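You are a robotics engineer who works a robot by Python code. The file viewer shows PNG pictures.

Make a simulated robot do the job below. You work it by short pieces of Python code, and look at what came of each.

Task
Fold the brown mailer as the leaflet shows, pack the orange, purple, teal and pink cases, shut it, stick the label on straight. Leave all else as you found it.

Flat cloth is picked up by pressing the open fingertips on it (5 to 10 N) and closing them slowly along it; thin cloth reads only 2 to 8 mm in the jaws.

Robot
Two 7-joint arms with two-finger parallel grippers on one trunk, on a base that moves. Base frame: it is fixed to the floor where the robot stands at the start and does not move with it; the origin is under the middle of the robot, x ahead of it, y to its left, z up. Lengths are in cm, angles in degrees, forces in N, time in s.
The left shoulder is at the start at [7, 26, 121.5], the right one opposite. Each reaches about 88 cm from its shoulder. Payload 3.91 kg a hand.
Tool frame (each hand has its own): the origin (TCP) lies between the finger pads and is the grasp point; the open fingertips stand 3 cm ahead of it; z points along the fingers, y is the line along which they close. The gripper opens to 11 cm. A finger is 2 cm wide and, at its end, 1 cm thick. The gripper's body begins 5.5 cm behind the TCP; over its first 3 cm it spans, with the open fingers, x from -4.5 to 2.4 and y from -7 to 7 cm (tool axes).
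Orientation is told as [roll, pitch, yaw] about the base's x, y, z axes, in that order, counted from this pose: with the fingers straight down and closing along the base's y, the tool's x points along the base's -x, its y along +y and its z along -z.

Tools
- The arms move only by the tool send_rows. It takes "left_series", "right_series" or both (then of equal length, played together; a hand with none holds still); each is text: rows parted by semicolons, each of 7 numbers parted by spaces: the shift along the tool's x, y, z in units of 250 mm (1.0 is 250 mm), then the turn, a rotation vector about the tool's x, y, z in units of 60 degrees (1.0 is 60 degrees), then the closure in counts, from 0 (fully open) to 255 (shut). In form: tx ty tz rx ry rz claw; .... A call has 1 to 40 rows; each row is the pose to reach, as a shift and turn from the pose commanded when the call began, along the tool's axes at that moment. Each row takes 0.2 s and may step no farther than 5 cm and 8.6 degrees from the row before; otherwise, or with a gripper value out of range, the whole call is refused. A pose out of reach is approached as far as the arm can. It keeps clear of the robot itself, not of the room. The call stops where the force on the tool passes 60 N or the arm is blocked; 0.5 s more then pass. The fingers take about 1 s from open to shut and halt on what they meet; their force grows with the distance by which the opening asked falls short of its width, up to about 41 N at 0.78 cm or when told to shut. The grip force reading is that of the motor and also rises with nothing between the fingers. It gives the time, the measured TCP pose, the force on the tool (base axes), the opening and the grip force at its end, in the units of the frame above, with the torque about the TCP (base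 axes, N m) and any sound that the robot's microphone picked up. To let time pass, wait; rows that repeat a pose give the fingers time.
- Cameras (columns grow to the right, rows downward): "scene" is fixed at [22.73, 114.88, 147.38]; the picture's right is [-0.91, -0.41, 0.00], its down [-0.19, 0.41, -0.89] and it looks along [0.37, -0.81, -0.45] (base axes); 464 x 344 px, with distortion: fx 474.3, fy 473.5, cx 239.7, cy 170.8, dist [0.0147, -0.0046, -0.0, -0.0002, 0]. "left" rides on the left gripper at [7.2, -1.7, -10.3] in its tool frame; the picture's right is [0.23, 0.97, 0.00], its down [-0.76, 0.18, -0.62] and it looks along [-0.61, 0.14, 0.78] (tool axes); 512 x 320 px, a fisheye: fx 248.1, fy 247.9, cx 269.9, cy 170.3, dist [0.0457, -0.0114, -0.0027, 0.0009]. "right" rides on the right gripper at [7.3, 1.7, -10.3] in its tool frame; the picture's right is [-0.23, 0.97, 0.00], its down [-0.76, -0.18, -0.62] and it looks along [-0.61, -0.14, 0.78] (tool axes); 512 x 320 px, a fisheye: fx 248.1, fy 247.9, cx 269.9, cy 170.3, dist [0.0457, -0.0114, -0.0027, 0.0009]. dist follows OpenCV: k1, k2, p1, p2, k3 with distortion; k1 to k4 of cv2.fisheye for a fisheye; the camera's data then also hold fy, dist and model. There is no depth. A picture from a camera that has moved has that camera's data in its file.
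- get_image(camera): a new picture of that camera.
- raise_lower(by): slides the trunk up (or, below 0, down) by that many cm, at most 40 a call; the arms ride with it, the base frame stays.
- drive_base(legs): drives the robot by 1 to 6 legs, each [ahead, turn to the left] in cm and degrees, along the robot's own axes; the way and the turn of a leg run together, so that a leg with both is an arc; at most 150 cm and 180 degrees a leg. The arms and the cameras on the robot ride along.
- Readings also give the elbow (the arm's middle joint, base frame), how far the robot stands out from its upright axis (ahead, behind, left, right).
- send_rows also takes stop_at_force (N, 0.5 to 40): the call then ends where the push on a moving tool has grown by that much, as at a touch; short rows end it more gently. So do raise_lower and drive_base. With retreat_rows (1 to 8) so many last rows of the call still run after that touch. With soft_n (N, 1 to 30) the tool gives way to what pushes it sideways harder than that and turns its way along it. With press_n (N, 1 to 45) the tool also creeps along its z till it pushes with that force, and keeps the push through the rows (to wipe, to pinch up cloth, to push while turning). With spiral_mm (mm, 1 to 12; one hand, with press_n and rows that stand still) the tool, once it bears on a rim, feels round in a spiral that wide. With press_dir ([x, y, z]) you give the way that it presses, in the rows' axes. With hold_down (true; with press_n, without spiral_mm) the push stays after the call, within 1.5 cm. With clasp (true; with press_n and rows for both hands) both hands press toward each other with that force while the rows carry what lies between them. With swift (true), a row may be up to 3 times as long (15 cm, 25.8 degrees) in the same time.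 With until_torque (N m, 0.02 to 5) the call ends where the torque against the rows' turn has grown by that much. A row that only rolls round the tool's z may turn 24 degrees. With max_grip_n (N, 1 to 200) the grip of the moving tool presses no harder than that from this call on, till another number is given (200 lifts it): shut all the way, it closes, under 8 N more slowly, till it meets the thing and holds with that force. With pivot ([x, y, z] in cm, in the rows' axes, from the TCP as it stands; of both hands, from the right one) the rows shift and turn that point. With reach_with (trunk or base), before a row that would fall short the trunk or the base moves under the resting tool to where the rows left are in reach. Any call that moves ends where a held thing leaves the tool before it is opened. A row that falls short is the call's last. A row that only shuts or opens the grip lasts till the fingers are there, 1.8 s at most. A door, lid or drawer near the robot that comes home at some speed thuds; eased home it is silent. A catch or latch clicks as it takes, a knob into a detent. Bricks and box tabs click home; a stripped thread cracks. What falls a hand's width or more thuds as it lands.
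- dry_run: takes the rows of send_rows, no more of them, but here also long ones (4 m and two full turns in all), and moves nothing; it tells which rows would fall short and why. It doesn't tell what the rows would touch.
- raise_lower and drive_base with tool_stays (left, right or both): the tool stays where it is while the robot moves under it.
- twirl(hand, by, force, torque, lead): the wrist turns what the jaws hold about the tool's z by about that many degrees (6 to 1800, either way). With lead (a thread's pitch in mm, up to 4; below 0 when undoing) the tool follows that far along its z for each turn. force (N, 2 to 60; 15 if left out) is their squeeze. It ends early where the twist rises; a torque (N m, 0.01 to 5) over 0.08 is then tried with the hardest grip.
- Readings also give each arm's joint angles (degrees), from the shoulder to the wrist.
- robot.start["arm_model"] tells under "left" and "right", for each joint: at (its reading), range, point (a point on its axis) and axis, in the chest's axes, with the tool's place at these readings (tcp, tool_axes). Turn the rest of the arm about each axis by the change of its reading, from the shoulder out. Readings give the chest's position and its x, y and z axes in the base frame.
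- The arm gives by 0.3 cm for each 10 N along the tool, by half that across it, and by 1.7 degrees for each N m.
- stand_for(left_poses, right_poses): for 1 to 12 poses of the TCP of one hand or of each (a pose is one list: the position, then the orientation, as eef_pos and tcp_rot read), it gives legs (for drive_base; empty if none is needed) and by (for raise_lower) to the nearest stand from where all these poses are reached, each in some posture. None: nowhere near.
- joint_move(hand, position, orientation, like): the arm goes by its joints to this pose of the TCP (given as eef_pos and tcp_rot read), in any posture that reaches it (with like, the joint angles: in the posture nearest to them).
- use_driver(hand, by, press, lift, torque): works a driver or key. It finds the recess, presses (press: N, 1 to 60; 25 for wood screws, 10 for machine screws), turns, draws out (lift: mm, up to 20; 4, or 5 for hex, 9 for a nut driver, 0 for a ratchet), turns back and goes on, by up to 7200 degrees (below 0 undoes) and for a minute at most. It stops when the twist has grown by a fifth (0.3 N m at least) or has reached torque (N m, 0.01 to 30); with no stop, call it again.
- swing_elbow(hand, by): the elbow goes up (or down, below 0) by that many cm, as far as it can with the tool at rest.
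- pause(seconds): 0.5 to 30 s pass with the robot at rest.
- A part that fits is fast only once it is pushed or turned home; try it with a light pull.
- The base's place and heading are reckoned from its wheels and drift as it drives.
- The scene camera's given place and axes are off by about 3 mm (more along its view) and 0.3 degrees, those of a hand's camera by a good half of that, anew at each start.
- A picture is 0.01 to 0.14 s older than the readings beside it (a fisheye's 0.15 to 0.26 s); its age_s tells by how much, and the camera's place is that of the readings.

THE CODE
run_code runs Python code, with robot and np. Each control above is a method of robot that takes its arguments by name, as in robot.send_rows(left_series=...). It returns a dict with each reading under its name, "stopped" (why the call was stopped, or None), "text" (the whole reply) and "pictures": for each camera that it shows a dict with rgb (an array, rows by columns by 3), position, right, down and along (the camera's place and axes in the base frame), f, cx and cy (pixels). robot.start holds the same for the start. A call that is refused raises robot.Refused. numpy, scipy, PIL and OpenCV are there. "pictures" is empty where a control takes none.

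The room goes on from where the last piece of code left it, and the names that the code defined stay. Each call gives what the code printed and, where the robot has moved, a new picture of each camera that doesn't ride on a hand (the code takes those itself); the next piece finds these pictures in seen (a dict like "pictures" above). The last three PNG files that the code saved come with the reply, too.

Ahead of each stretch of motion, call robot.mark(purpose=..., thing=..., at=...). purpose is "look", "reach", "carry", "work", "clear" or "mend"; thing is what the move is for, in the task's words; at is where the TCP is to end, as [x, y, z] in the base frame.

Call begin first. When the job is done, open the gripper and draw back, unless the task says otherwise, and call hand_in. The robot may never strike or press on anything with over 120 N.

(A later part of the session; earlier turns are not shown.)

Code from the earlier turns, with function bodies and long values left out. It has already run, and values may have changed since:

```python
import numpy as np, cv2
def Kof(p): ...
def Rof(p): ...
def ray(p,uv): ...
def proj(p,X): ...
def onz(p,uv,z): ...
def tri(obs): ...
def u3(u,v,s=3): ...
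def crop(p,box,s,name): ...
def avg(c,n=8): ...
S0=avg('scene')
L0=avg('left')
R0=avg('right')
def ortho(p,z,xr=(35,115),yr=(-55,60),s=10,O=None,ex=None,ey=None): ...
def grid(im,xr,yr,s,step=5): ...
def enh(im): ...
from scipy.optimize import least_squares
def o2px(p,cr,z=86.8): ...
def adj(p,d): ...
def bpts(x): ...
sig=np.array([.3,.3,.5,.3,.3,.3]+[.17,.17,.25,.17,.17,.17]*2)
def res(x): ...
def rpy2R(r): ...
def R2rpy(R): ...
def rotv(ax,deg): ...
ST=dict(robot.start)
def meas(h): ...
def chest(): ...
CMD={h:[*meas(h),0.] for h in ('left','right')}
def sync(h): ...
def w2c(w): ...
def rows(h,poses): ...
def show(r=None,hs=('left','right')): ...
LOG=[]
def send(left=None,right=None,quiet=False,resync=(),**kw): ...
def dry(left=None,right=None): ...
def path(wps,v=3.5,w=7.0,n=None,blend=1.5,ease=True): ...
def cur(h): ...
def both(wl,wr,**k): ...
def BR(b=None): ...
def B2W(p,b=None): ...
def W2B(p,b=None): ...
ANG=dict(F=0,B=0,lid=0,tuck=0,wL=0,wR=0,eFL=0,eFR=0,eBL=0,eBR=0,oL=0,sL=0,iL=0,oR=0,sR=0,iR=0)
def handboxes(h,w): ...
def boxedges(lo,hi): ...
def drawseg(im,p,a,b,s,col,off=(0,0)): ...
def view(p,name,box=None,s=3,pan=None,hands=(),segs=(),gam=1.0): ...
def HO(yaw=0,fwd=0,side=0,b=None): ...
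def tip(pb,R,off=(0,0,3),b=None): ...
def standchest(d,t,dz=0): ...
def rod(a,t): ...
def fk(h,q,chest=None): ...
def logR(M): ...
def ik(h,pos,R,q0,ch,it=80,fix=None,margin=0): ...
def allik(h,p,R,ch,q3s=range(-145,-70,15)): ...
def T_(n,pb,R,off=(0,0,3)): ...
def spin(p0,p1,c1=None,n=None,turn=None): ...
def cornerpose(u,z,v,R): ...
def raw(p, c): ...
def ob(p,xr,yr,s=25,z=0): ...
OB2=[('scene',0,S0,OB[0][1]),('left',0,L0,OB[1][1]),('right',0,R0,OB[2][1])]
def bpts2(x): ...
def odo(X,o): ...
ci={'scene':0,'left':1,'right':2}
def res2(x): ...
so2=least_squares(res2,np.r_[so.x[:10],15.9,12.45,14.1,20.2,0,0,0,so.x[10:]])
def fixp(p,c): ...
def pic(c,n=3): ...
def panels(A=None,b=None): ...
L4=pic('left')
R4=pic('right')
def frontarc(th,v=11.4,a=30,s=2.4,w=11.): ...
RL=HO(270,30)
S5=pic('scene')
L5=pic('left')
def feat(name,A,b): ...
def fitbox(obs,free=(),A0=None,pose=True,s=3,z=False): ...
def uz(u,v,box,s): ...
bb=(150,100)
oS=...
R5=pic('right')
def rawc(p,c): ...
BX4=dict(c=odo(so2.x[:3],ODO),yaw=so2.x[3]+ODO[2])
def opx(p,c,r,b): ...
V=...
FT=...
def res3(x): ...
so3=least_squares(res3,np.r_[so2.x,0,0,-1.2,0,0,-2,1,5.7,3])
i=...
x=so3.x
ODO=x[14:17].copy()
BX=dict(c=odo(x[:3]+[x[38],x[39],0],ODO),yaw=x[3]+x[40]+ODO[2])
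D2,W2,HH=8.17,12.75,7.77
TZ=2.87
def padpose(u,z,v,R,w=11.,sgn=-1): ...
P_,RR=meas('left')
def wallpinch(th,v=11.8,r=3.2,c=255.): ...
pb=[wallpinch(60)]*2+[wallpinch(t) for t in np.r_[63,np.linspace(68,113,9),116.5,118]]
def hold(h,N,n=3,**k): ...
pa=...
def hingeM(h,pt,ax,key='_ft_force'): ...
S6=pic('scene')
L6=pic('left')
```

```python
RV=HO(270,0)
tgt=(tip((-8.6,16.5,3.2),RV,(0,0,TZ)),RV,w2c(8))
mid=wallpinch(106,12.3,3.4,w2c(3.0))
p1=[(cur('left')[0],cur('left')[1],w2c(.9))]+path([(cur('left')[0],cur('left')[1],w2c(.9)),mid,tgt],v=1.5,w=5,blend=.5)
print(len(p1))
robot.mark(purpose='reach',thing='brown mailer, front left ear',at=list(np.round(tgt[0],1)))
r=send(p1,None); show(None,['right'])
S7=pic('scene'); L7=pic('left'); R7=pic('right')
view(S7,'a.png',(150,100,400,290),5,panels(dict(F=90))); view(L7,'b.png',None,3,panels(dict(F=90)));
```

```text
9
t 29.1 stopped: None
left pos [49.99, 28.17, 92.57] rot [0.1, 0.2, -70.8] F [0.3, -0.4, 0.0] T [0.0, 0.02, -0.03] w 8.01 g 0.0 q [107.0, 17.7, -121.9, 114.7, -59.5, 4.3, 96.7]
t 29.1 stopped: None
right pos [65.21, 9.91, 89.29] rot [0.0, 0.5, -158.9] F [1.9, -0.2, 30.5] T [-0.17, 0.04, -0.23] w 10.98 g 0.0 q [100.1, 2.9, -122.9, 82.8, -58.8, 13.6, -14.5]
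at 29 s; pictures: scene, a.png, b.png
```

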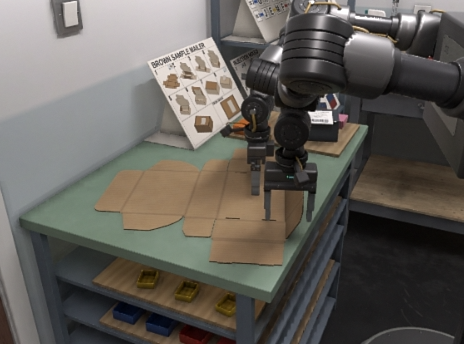

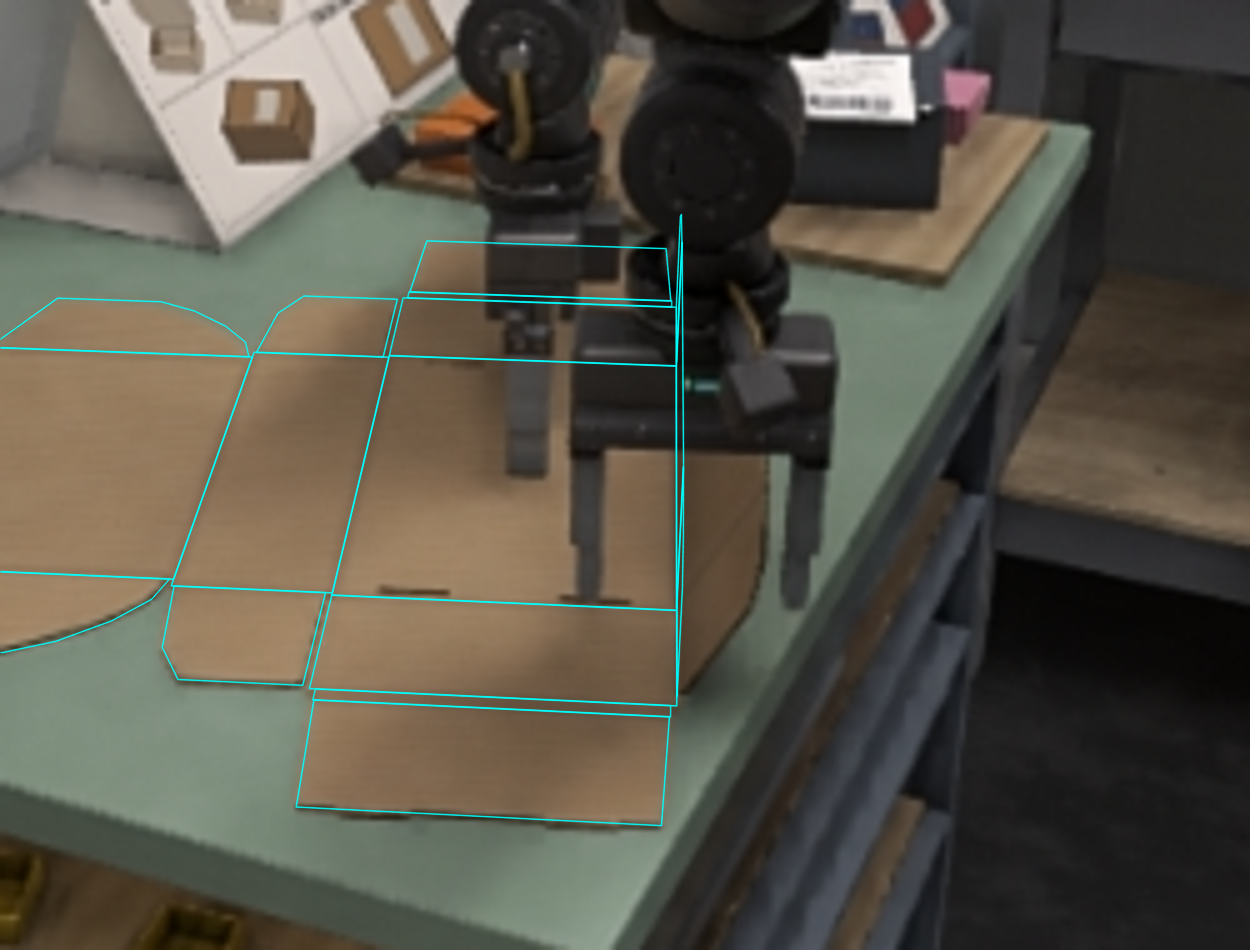

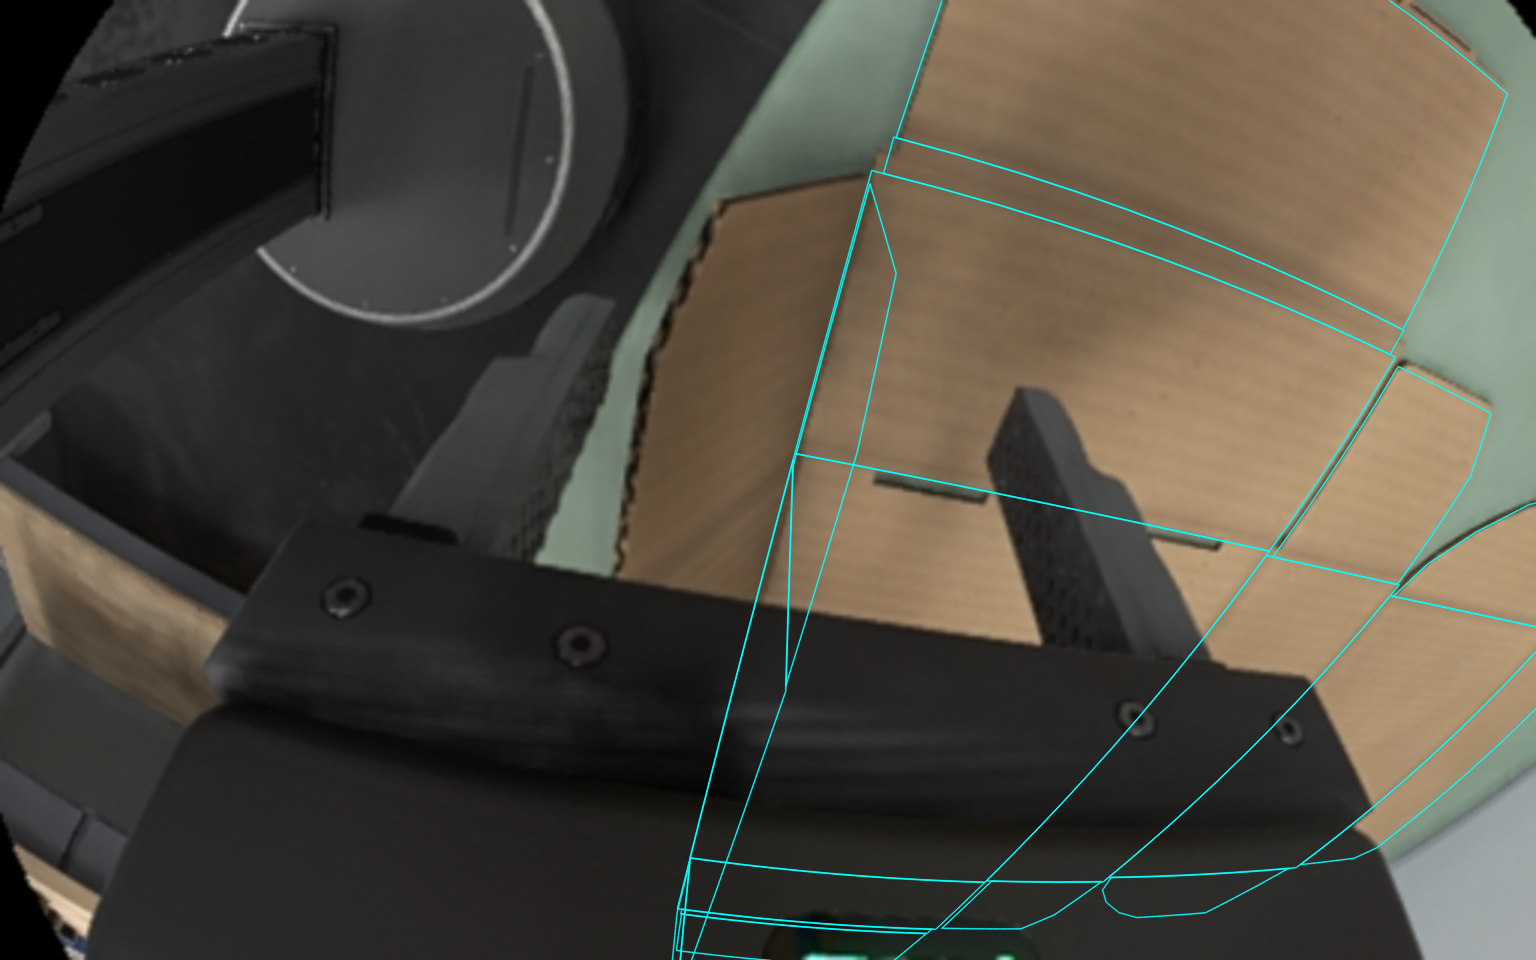

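```python
b,A=fitbox([(L7,'eFL:2',u3(722,205)),(L7,'eFL:3',u3(655,350)),(L7,'sLF',u3(931,490)),(L7,'FL',u3(797,455)),(L7,'BL',u3(1275,551)),(L7,'oL:3',u3(874,170))],['F'],dict(F=62))
def frontpush(th,v=10.5,r=6.2,w=8.):
    t=np.radians(th); d=np.array([-np.cos(t),np.sin(t)]); n=np.array([-np.sin(t),-np.cos(t)]); H=np.array([-D2,-.1])
    if th<=90: C=H+HH*d+.15*n-(HH-r)*np.array([0,1])
    else: C=H+r*d+.15*n
    return padpose(C[0],C[1],v,HO(270,0),w)
p1=path([cur('left'),padpose(-12.6,4.9,10.8,RV,8)],v=2.2,ease=False)+[frontpush(t) for t in np.r_[66,np.linspace(75,140,8),145,148]]
for p,R,c in p1: print(W2B(p+R@[0,-4.12,TZ]))
dry(p1);
```

```text
shift [-0.06  0.12  0.  ] dyaw -0.79 {'F': np.float64(60.1)} res [-0.  -1.  -2.   4.6 -0.7 -0.3  1.1 -2.6 -1.2  0.1  3.3 -2.4]
[-12.68  14.6    3.77]
[-12.64  12.7    4.33]
[-12.6  10.8   4.9]
[-11.47  10.5    5.37]
[-10.33  10.5    5.8 ]
[-9.09 10.5   6.05]
[-7.93 10.5   6.1 ]
[-6.94 10.5   5.98]
[-5.97 10.5   5.7 ]
[-5.07 10.5   5.27]
[-4.24 10.5   4.7 ]
[-3.52 10.5   4.  ]
[-3.18 10.5   3.58]
[-2.99 10.5   3.31]
every row is in reach
at 29 s; pictures: scene
```

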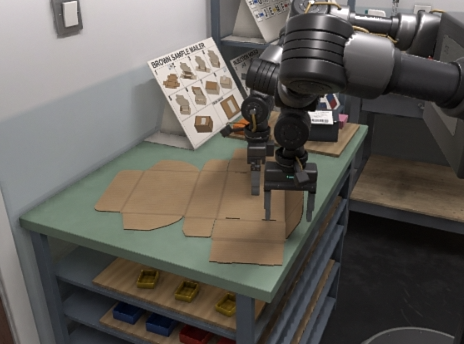

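```python
robot.mark(purpose='work',thing='brown mailer, front wall',at=list(np.round(p1[-1][0],1)))
r=send(p1,None); show(None,['right'])
def pause(t,h='left'):
    r=robot.pause(seconds=t); ST.update(r); LOG.append(r['text']); print(r['t'],h,'meanF box',(np.array(r[h+'_mean force'] if h+'_mean force' in r else r[h+'_ft_force'])@BR()).round(2),'T',r[h+'_torque']); return r
for t in (0.7,1,1): pause(t)
S8=pic('scene'); L8=pic('left')
view(S8,'a.png',(150,100,400,290),5,panels(dict(F=148))); view(L8,'b.png',None,3,panels(dict(F=148)));
```

```text
t 32.3 stopped: None
left pos [60.98, 25.64, 93.0] rot [-1.0, 0.0, -71.0] F [-8.1, -2.0, 8.2] T [-0.16, 0.55, -0.06] w 8.16 g 4.5 q [104.8, 5.9, -123.5, 85.3, -59.4, 18.3, 82.7]
t 32.3 stopped: None
right pos [65.2, 9.91, 89.29] rot [-0.1, 0.6, -158.8] F [4.3, 1.0, 28.7] T [-0.12, -0.01, -0.17] w 10.98 g 0.0 q [100.0, 2.9, -123.0, 82.7, -58.7, 13.4, -14.6]
33.1 left meanF box [-7.09  0.95  7.81] T [-0.11, 0.49, -0.02]
34.1 left meanF box [-7.42  0.72  6.86] T [-0.13, 0.47, -0.05]
35.1 left meanF box [-6.76  0.92  6.71] T [-0.16, 0.47, -0.06]
at 35 s; pictures: scene, a.png, b.png
```

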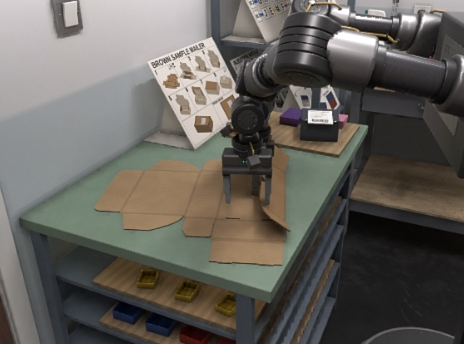

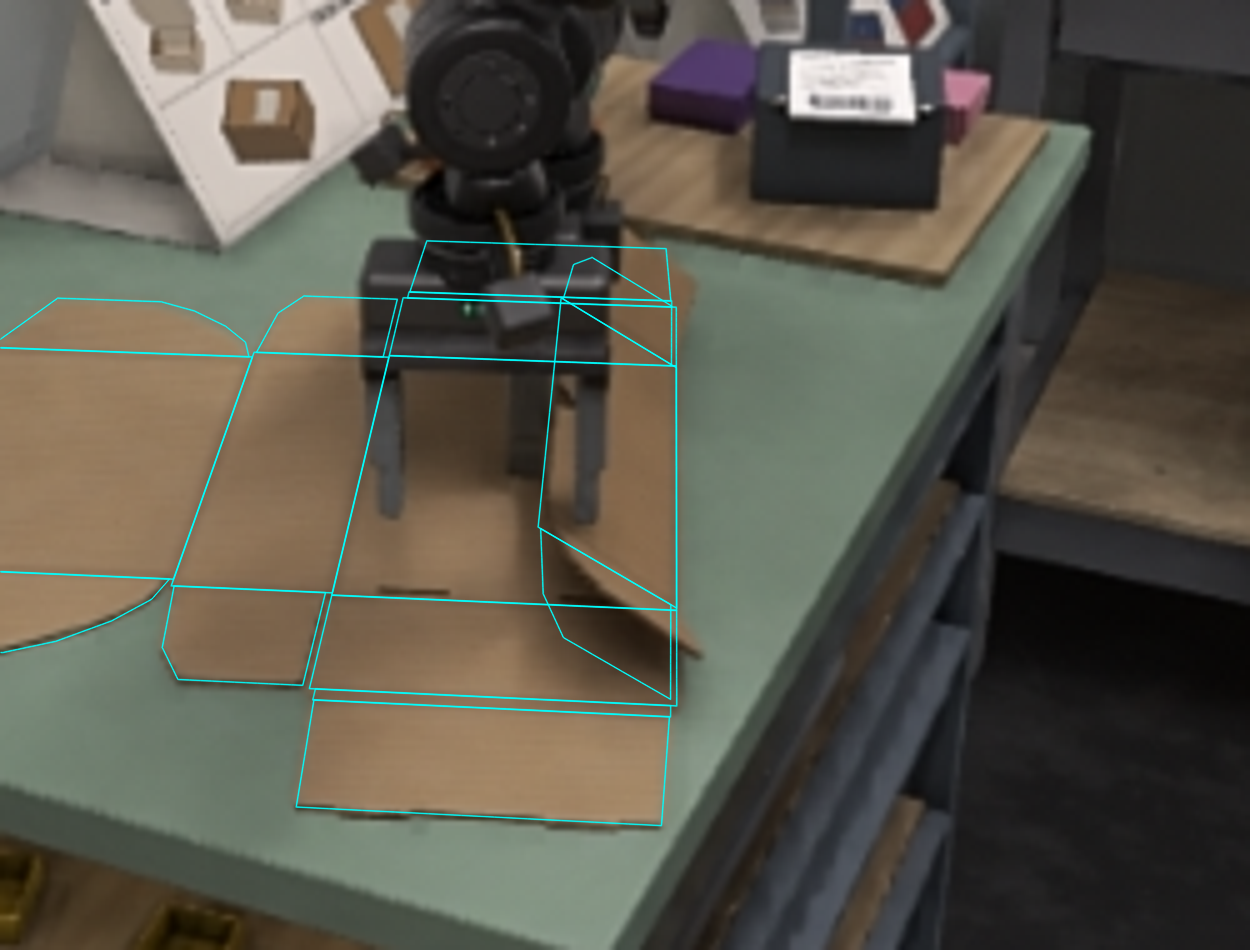

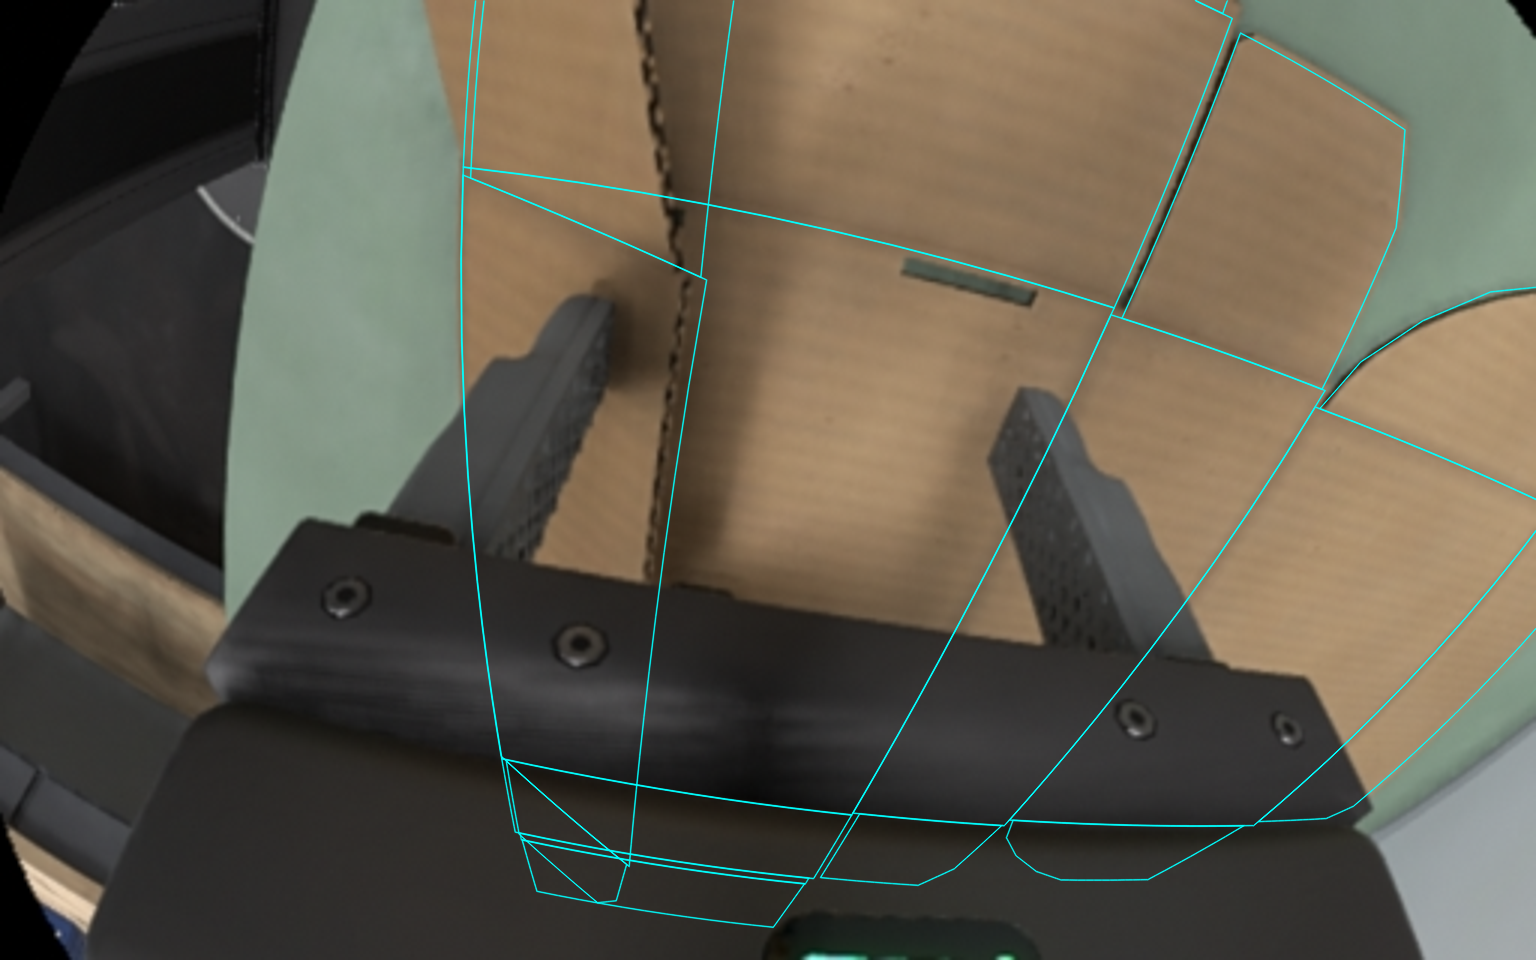

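```python
tgt=(tip((-8.6,16.8,3.4),RV,(0,0,TZ)),RV,w2c(8))
p1=[frontpush(t) for t in (144,134,122,109,96,84)]
p1+=path([p1[-1],padpose(-11.8,5.2,12.5,RV,8),tgt],v=2,blend=.5)
robot.mark(purpose='reach',thing='brown mailer, front left ear',at=list(np.round(tgt[0],1)))
r=send(p1,None); show(None,['right'])
S9=pic('scene'); L9=pic('left'); R9=pic('right')
view(S9,'a.png',(150,100,400,290),5,panels(dict(F=90))); view(L9,'b.png',None,3,panels(dict(F=90)));view(R9,'c.png',None,3,panels(dict(F=90)));
```

```text
t 37.9 stopped: None
left pos [49.95, 28.37, 92.6] rot [0.1, 0.0, -70.9] F [-0.2, -0.6, -0.2] T [-0.02, 0.02, -0.01] w 8.03 g 0.0 q [107.7, 18.0, -122.7, 115.0, -58.8, 4.5, 96.6]
t 37.9 stopped: None
right pos [65.21, 9.91, 89.29] rot [0.0, 0.5, -158.8] F [3.0, -0.9, 30.4] T [-0.05, 0.04, -0.14] w 10.98 g 0.1 q [100.3, 3.0, -122.8, 83.0, -58.9, 13.7, -14.4]
at 38 s; pictures: scene, a.png, b.png, c.png
```

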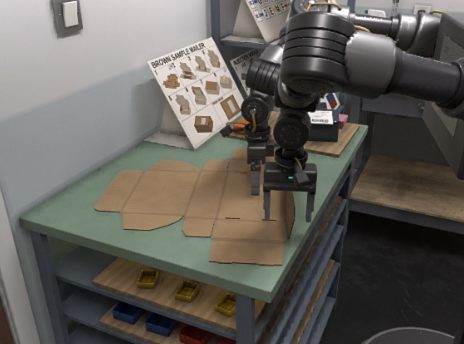

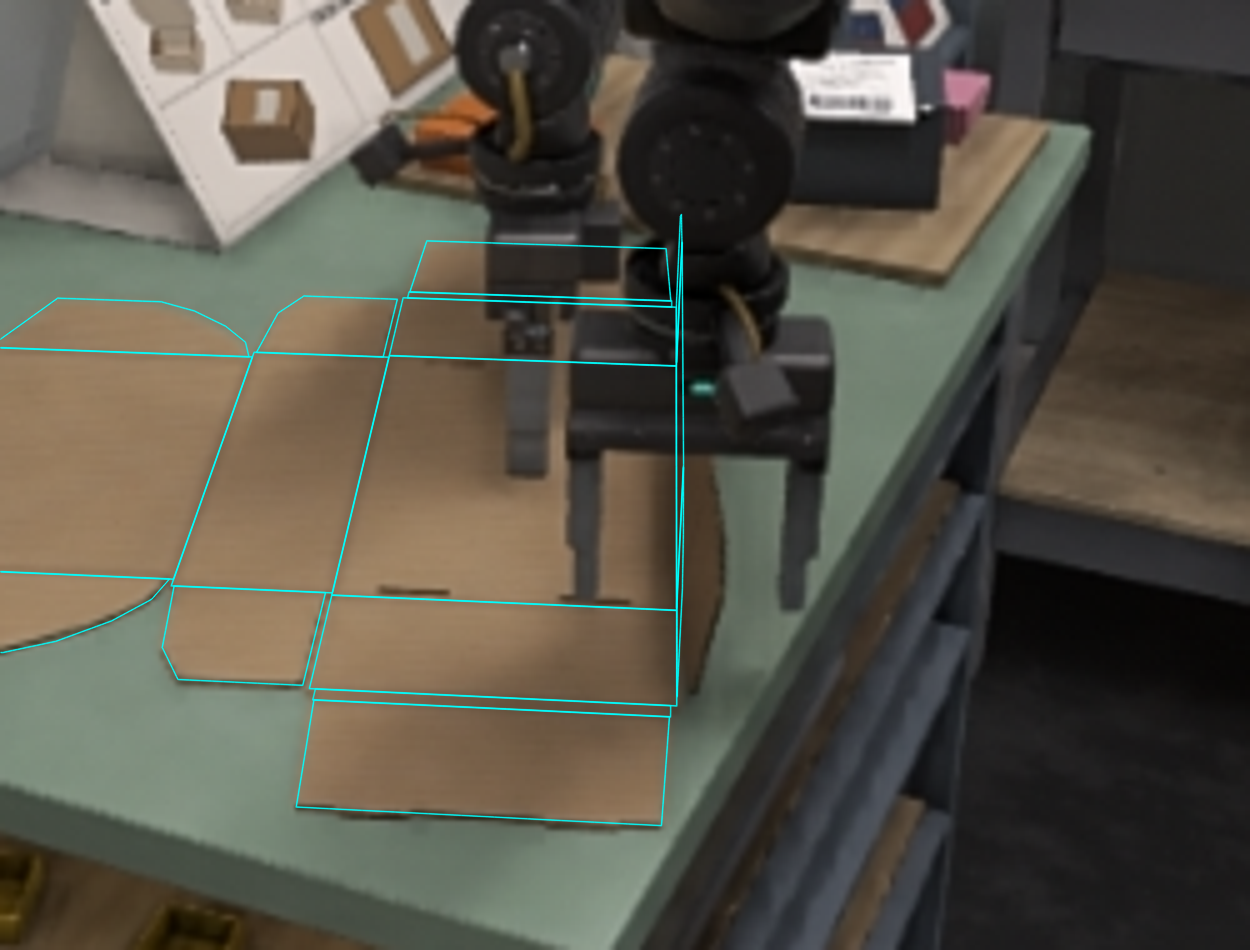

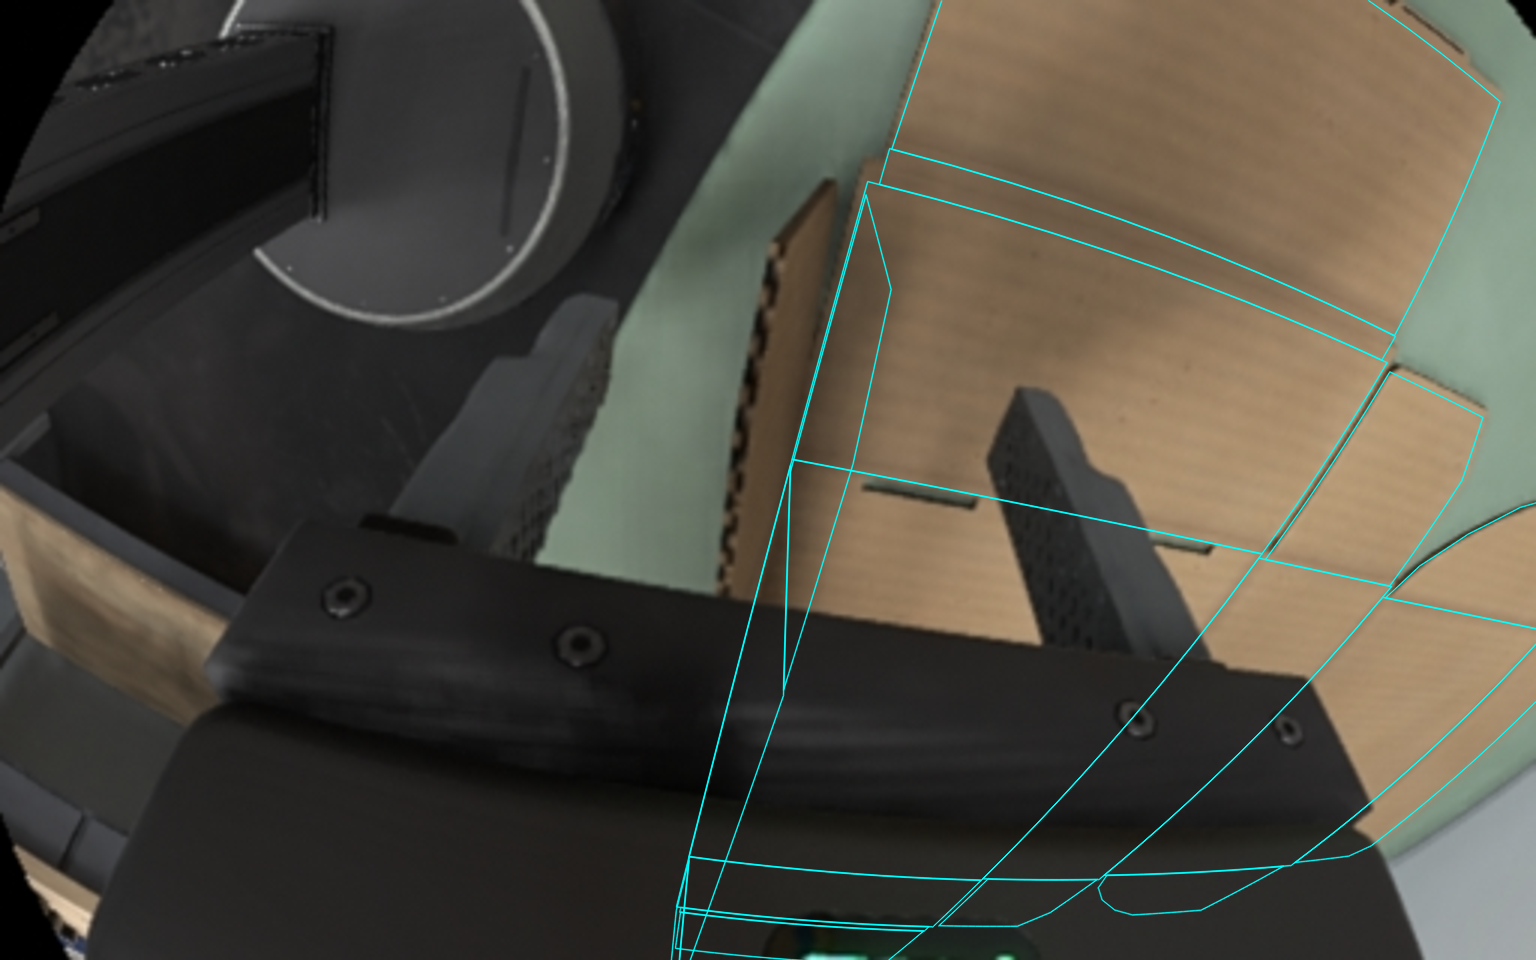

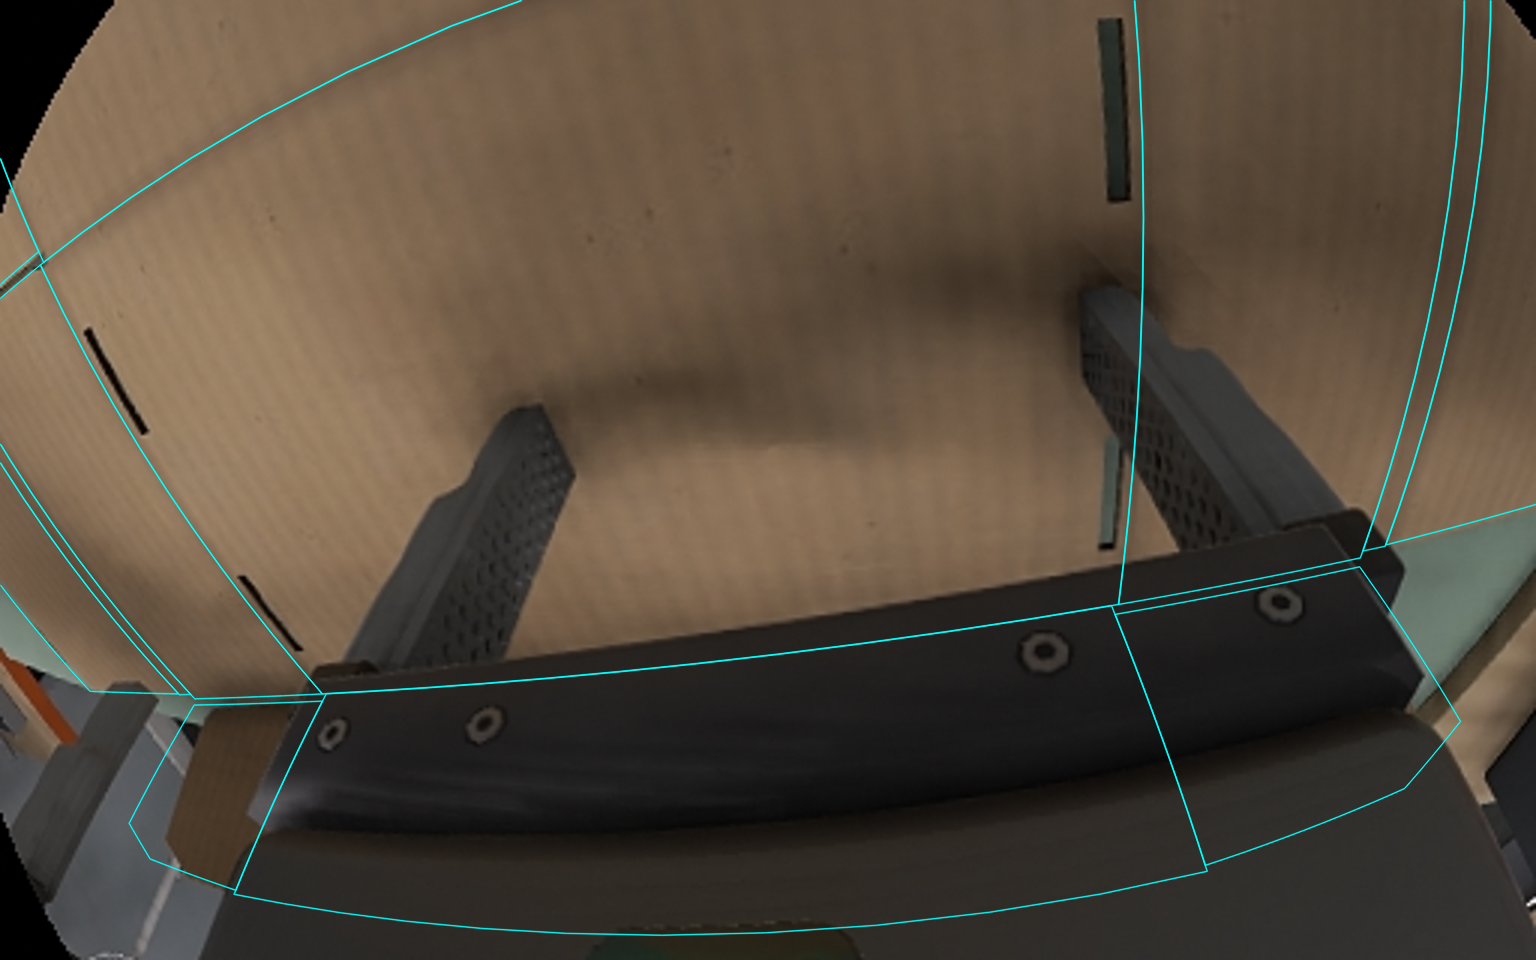

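```python
b,A=fitbox([(L9,'eFL:1',u3(833,182)),(L9,'eFL:2',u3(778,245)),(L9,'eFL:3',u3(752,392)),(L9,'sLF',u3(920,497)),(R9,'sLB',u3(114,381)),(R9,'sLF',u3(270,613)),(R9,'sRB',u3(1115,112)),(S9,'sLB',uz(414,591,bb,5)),(S9,'iL:2',uz(297,804,bb,5)),(S9,'iL:3',uz(662,821,bb,5))],['F','eFL'],dict(F=78))
view(S9,'a.png',(250,150,330,260),10,panels(A,b),gam=.7); view(L9,'b.png',(170,20,400,220),5,panels(A,b));
```

```text
shift [-0.07  0.2   0.  ] dyaw -0.6 {'F': np.float64(78.8), 'eFL': np.float64(-5.9)} res [ 1.4 -2.5  0.4 -1.2 -3.1  8.9  1.2 -1.7 -2.4 -0.3 -2.9  0.2 -2.4  2.4 -0.7  0.6 -1.5  0.8 -1.4  1.6]
at 38 s; pictures: a.png, b.png
```

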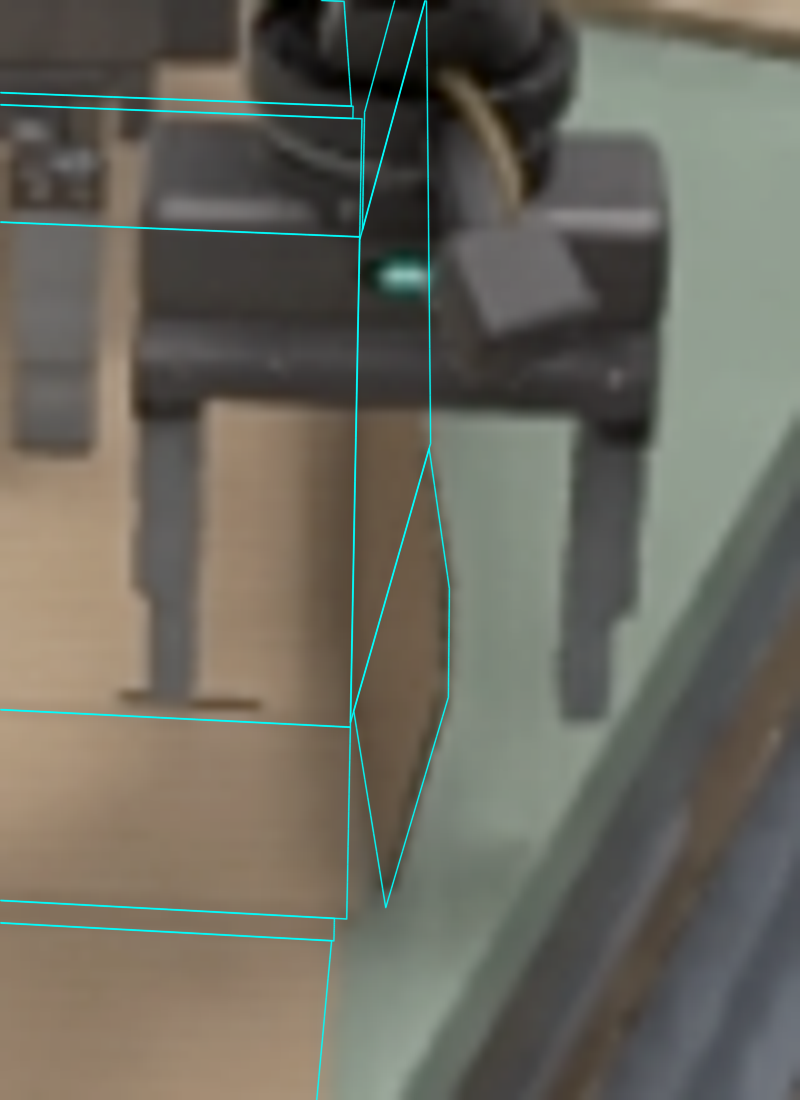

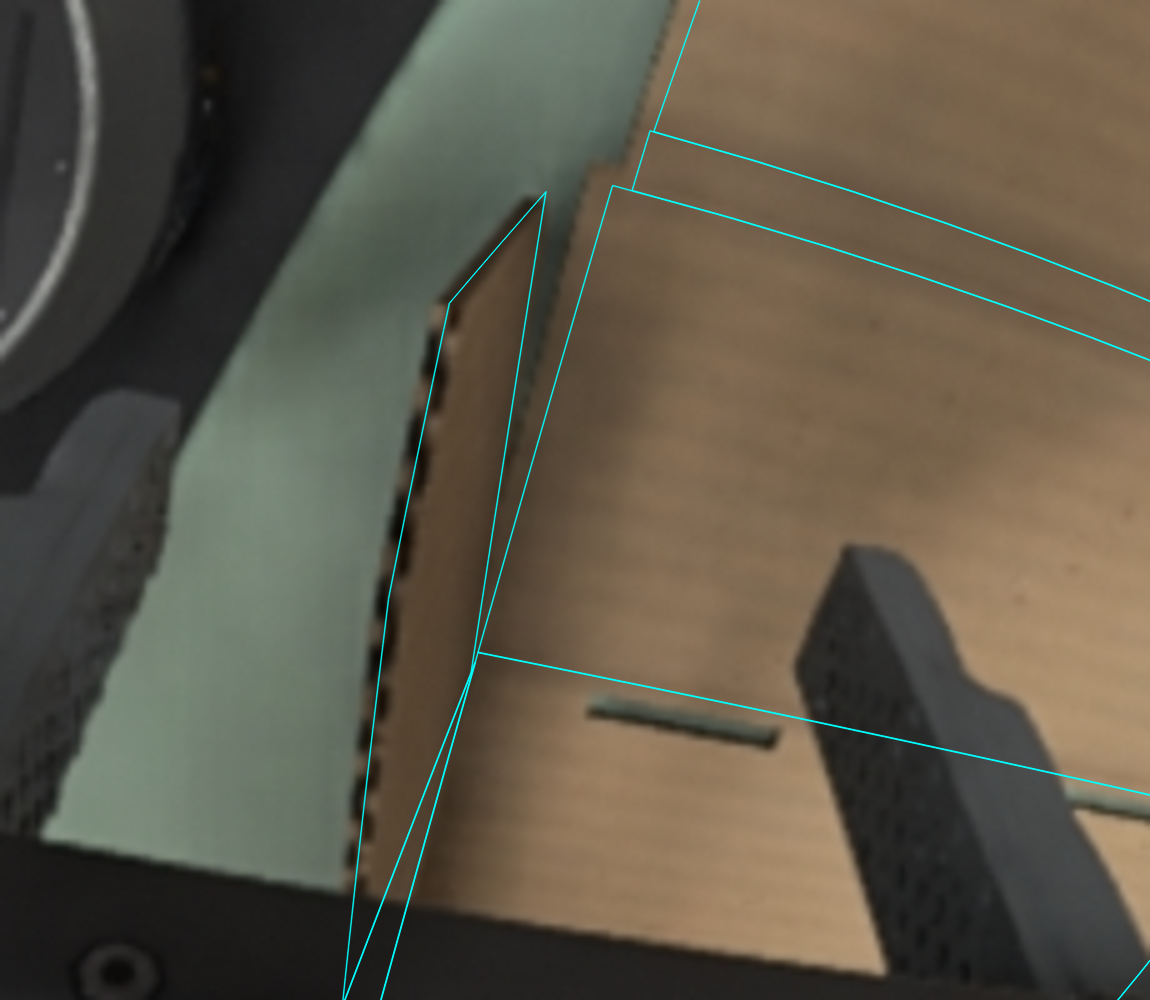

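```python
b,A=fitbox([(L9,'sLF',u3(920,497)),(R9,'sLB',u3(114,381)),(R9,'sLF',u3(270,613)),(R9,'sRB',u3(1115,112)),(S9,'sLB',uz(414,591,bb,5)),(S9,'iL:2',uz(297,804,bb,5)),(S9,'iL:3',uz(662,821,bb,5))])
BX=b; ANG.update(F=79,eFL=-6,eFR=-6)
def earpush(e,s,wall,r=5.2,z=1.8,w=8.,side=0):
    """front ear on side s, pushed by the near finger of a hand that closes along u"""
    t=np.radians(e); d=np.array([np.sin(t),np.cos(t)]); n=np.array([-np.cos(t),np.sin(t)])
    ph=np.radians(90-wall); H=np.array([-D2-z*np.tan(ph),12.55])
    C=H+r*d+.15*n; C[0]=H[0]+(C[0]-H[0])/np.cos(ph)
    k=np.clip((e-80)/20,0,1)            # touching corner passes from the pad's edge to the back's edge
    u=C[0]+k*0.85; v=C[1]+1.0
    R=HO(270 if s>0 else 90,0,side)
    return padpose(u,z,s*v,R,w,-1 if s>0 else 1)
es=[5,20,35,50,65,80,95,108,120,131,140,145]; ws=np.interp(es,[0,20,80,110,145],[82,88,86,77,72])
p1=path([cur('left'),padpose(-10.2,2.0,18.6,RV,8)],v=2,ease=False)+[earpush(e,1,w_,side=-8*e/145) for e,w_ in zip(es,ws)]
for p,R,c in p1: print(W2B(p+R@[0,-4.12,TZ]),end='')
back=[earpush(e,1,w_,side=-8*e/145) for e,w_ in ((138,73),(122,76),(104,78),(86,79))]
RB=HO(180,0,-4)
def padL(u,v,z,R,w): return (tip((u,v,z),R,(0,-(w/2+.12),TZ)),R,w2c(w))   # at yaw 180 the -y finger is the left one
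preB=padL(11.3,21.1,.6,RB,9)
wp=[back[-1],(back[-1][0]+B2W([0,3.5,3])-B2W([0,0,0]),HO(255,0,-4),w2c(8)),(B2W([6,19,12.0]),HO(215,0,-4),w2c(9)),(preB[0]+[0,0,4],HO(183,0,-4),w2c(9)),preB]
p2=back+path(wp,v=3,w=7.8,blend=1.5); print(len(p1),len(p2))
dry(p1+p2[:20]);
for p,R,c in p2: 
    w=11*(1-c/255); print(W2B(p+R@[0,-w/2-.12,TZ]),W2B(p+R@[0,w/2+.12,TZ]))
```

```text
shift [-0.05 -0.02  0.  ] dyaw -0.09 {} res [-0.7  0.4 -0.8  0.1 -0.7  0.7  0.5 -0.1 -0.2  0.3 -0.2  0.4 -0.2  0.8]
[-11.45  17.7    2.7 ][-10.2  18.6   2. ][-8.07 18.74  1.8 ][-6.59 18.49  1.8 ][-5.39 17.9   1.8 ][-4.37 17.01  1.8 ][-3.62 15.88  1.8 ][-3.19 14.6   1.8 ][-2.55 13.25  1.8 ][-2.6  12.09  1.8 ][-3.06 11.08  1.8 ][-3.65 10.25  1.8 ][-4.26  9.66  1.8 ][-4.64  9.38  1.8 ]14 18
every row is in reach
[-4.12  9.79  1.8 ] [4.12 9.79 1.8 ]
[-3.14 10.92  1.8 ] [ 5.1  10.92  1.8 ]
[-2.51 12.44  1.8 ] [ 5.73 12.44  1.8 ]
[-2.99 14.06  1.8 ] [ 5.25 14.06  1.8 ]
[-2.98 15.36  2.62] [ 5.24 14.76  2.67]
[-2.84 17.62  4.08] [ 5.22 15.93  4.2 ]
[-2.22 19.09  5.18] [ 5.65 16.29  5.38]
[-1.17 19.93  6.  ] [ 6.43 16.01  6.27]
[-0.01 20.7   6.79] [ 7.15 15.7   7.14]
[ 1.22 21.45  7.59] [ 7.79 15.41  8.02]
[ 2.55 22.15  8.34] [ 8.36 15.13  8.83]
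[ 4.1  22.44  8.34] [ 8.98 14.61  8.89]
[ 5.9  22.22  7.42] [ 9.69 13.81  8.  ]
[ 7.76 21.88  6.39] [10.38 13.04  7.01]
[ 9.61 21.47  5.33] [11.04 12.36  5.97]
[10.93 21.15  3.66] [11.41 11.95  4.31]
[11.23 21.1   1.63] [11.36 11.89  2.27]
[11.3 21.1  0.6] [11.3  11.88  1.24]
at 38 s; pictures: scene
```

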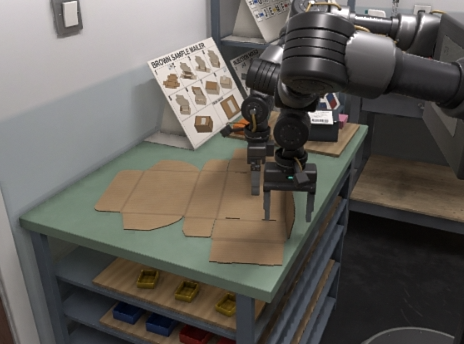

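```python
robot.mark(purpose='work',thing='brown mailer, front left ear',at=list(np.round(p1[-1][0],1)))
r=send(p1,None); show(None,['right'])
Sa=pic('scene'); La=pic('left')
view(Sa,'a.png',(200,130,350,270),7,panels(dict(F=72,eFL=145))); view(La,'b.png',None,3,panels(dict(F=72,eFL=145)));
```

```text
t 40.9 stopped: None
left pos [59.76, 24.52, 91.25] rot [0.3, -8.0, -71.2] F [-0.3, 0.7, 0.4] T [0.05, 0.0, -0.03] w 8.02 g 0.2 q [102.5, 11.8, -121.1, 92.9, -53.0, 11.5, 85.0]
t 40.9 stopped: None
right pos [65.21, 9.91, 89.29] rot [0.0, 0.5, -158.8] F [1.8, -0.9, 30.7] T [-0.07, 0.06, -0.22] w 10.98 g 0.1 q [100.4, 3.0, -122.8, 83.0, -58.9, 13.7, -14.4]
at 41 s; pictures: scene, a.png, b.png
```

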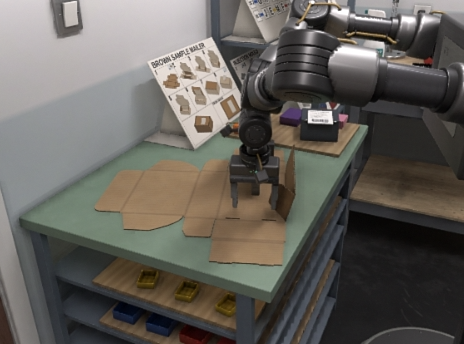

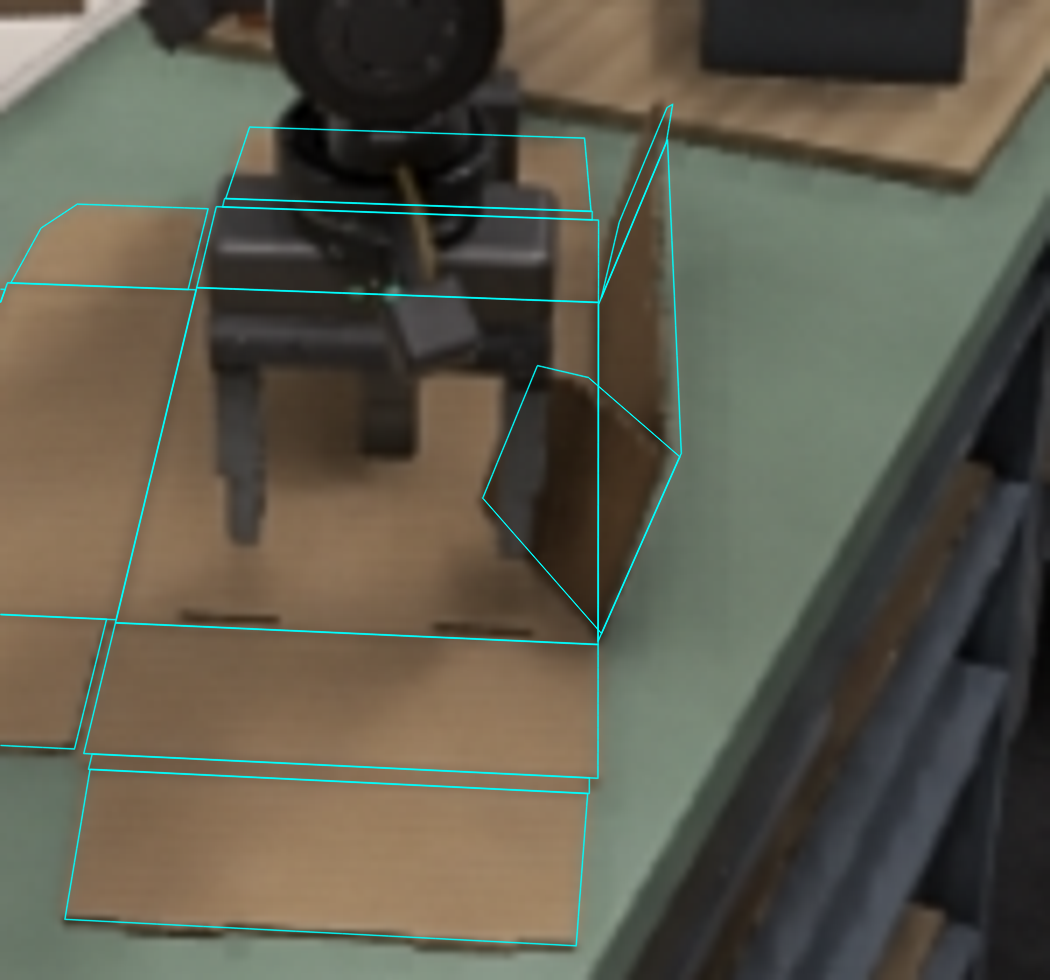

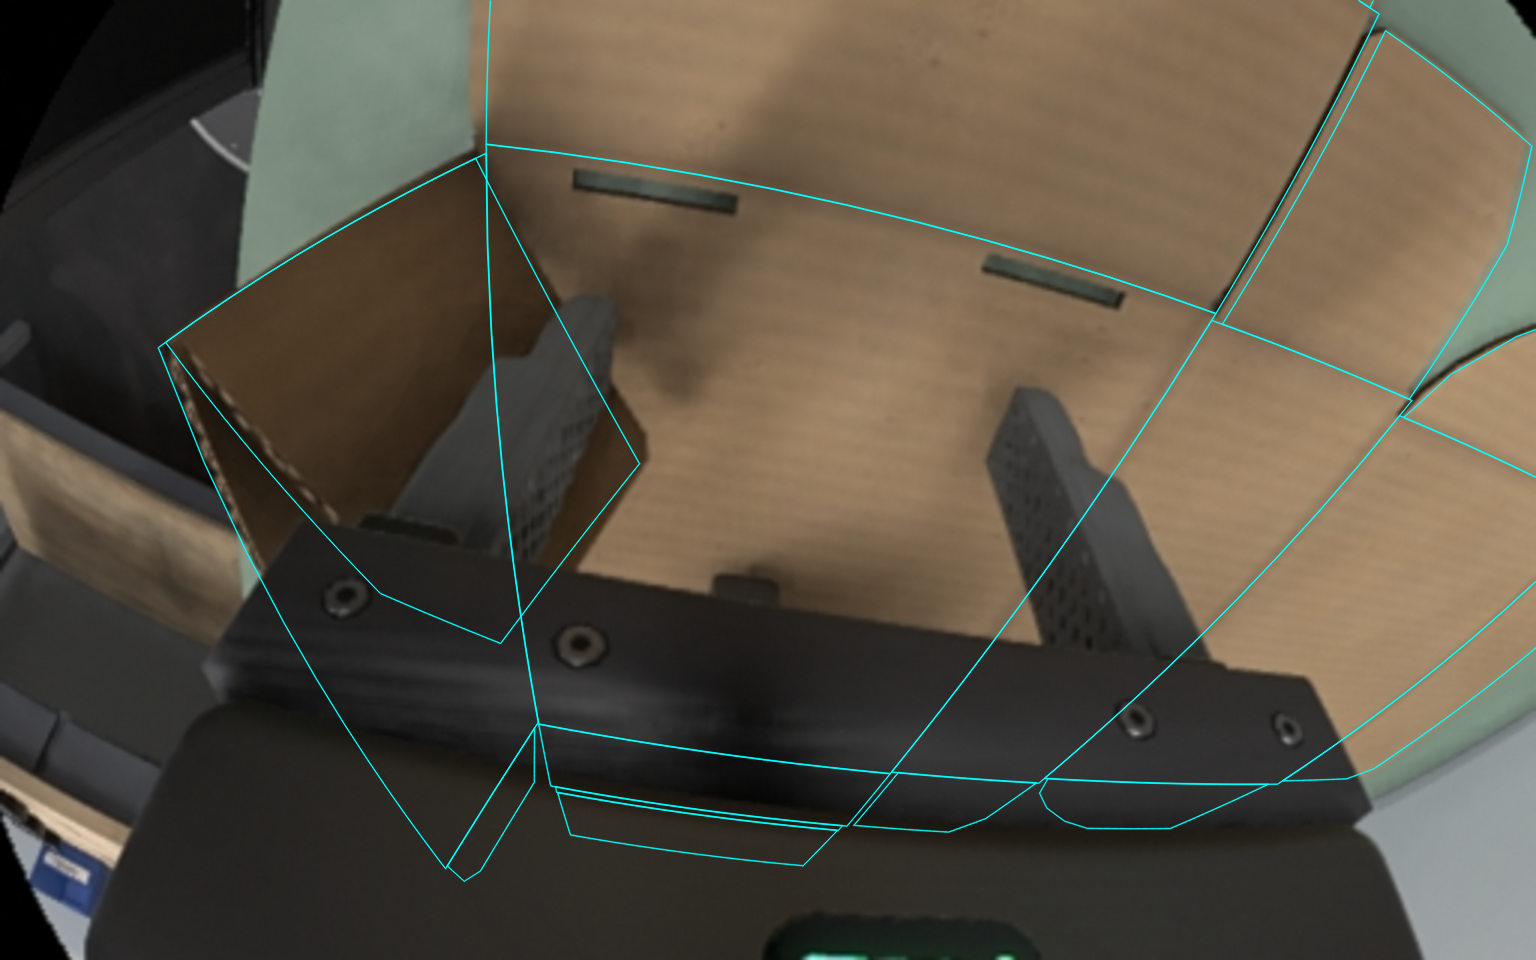

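```python
back=[earpush(e,1,w_,side=-8*e/145) for e,w_ in ((138,73),(122,76),(104,78),(86,79))]
preB=padL(11.3,21.1,.6,RB,9)
wp=[back[-1],(back[-1][0]+BR()@[0.5,3.5,1.2],HO(255,0,-4),w2c(8)),(B2W([6,18.5,6.8]),HO(215,0,-4),w2c(9)),(preB[0]+[0,0,1.6],HO(183,0,-4),w2c(9)),preB]
p2=back+path(wp,v=3,w=7.8,blend=1.2)
robot.mark(purpose='reach',thing='brown mailer, back left ear',at=list(np.round(preB[0],1)))
r=send(p2,None); show(None,['right'])
Sa=pic('scene'); La=pic('left')
view(Sa,'a.png',(170,130,350,270),7,panels(dict(F=79,eFL=78))); view(La,'b.png',None,3,panels(dict(F=79,eFL=78)));
```

```text
t 45.0 stopped: None
left pos [68.81, 34.93, 90.24] rot [4.0, 0.1, -161.3] F [-0.1, -0.3, -0.2] T [-0.02, -0.01, -0.01] w 9.02 g 0.0 q [97.6, 7.1, -127.2, 57.4, -58.2, 27.5, -31.3]
t 45.0 stopped: None
right pos [65.21, 9.91, 89.29] rot [0.0, 0.5, -158.8] F [1.9, 0.1, 29.5] T [-0.06, 0.06, -0.18] w 10.98 g 0.0 q [100.3, 3.0, -122.8, 83.0, -58.9, 13.7, -14.4]
at 45 s; pictures: scene, a.png, b.png
```

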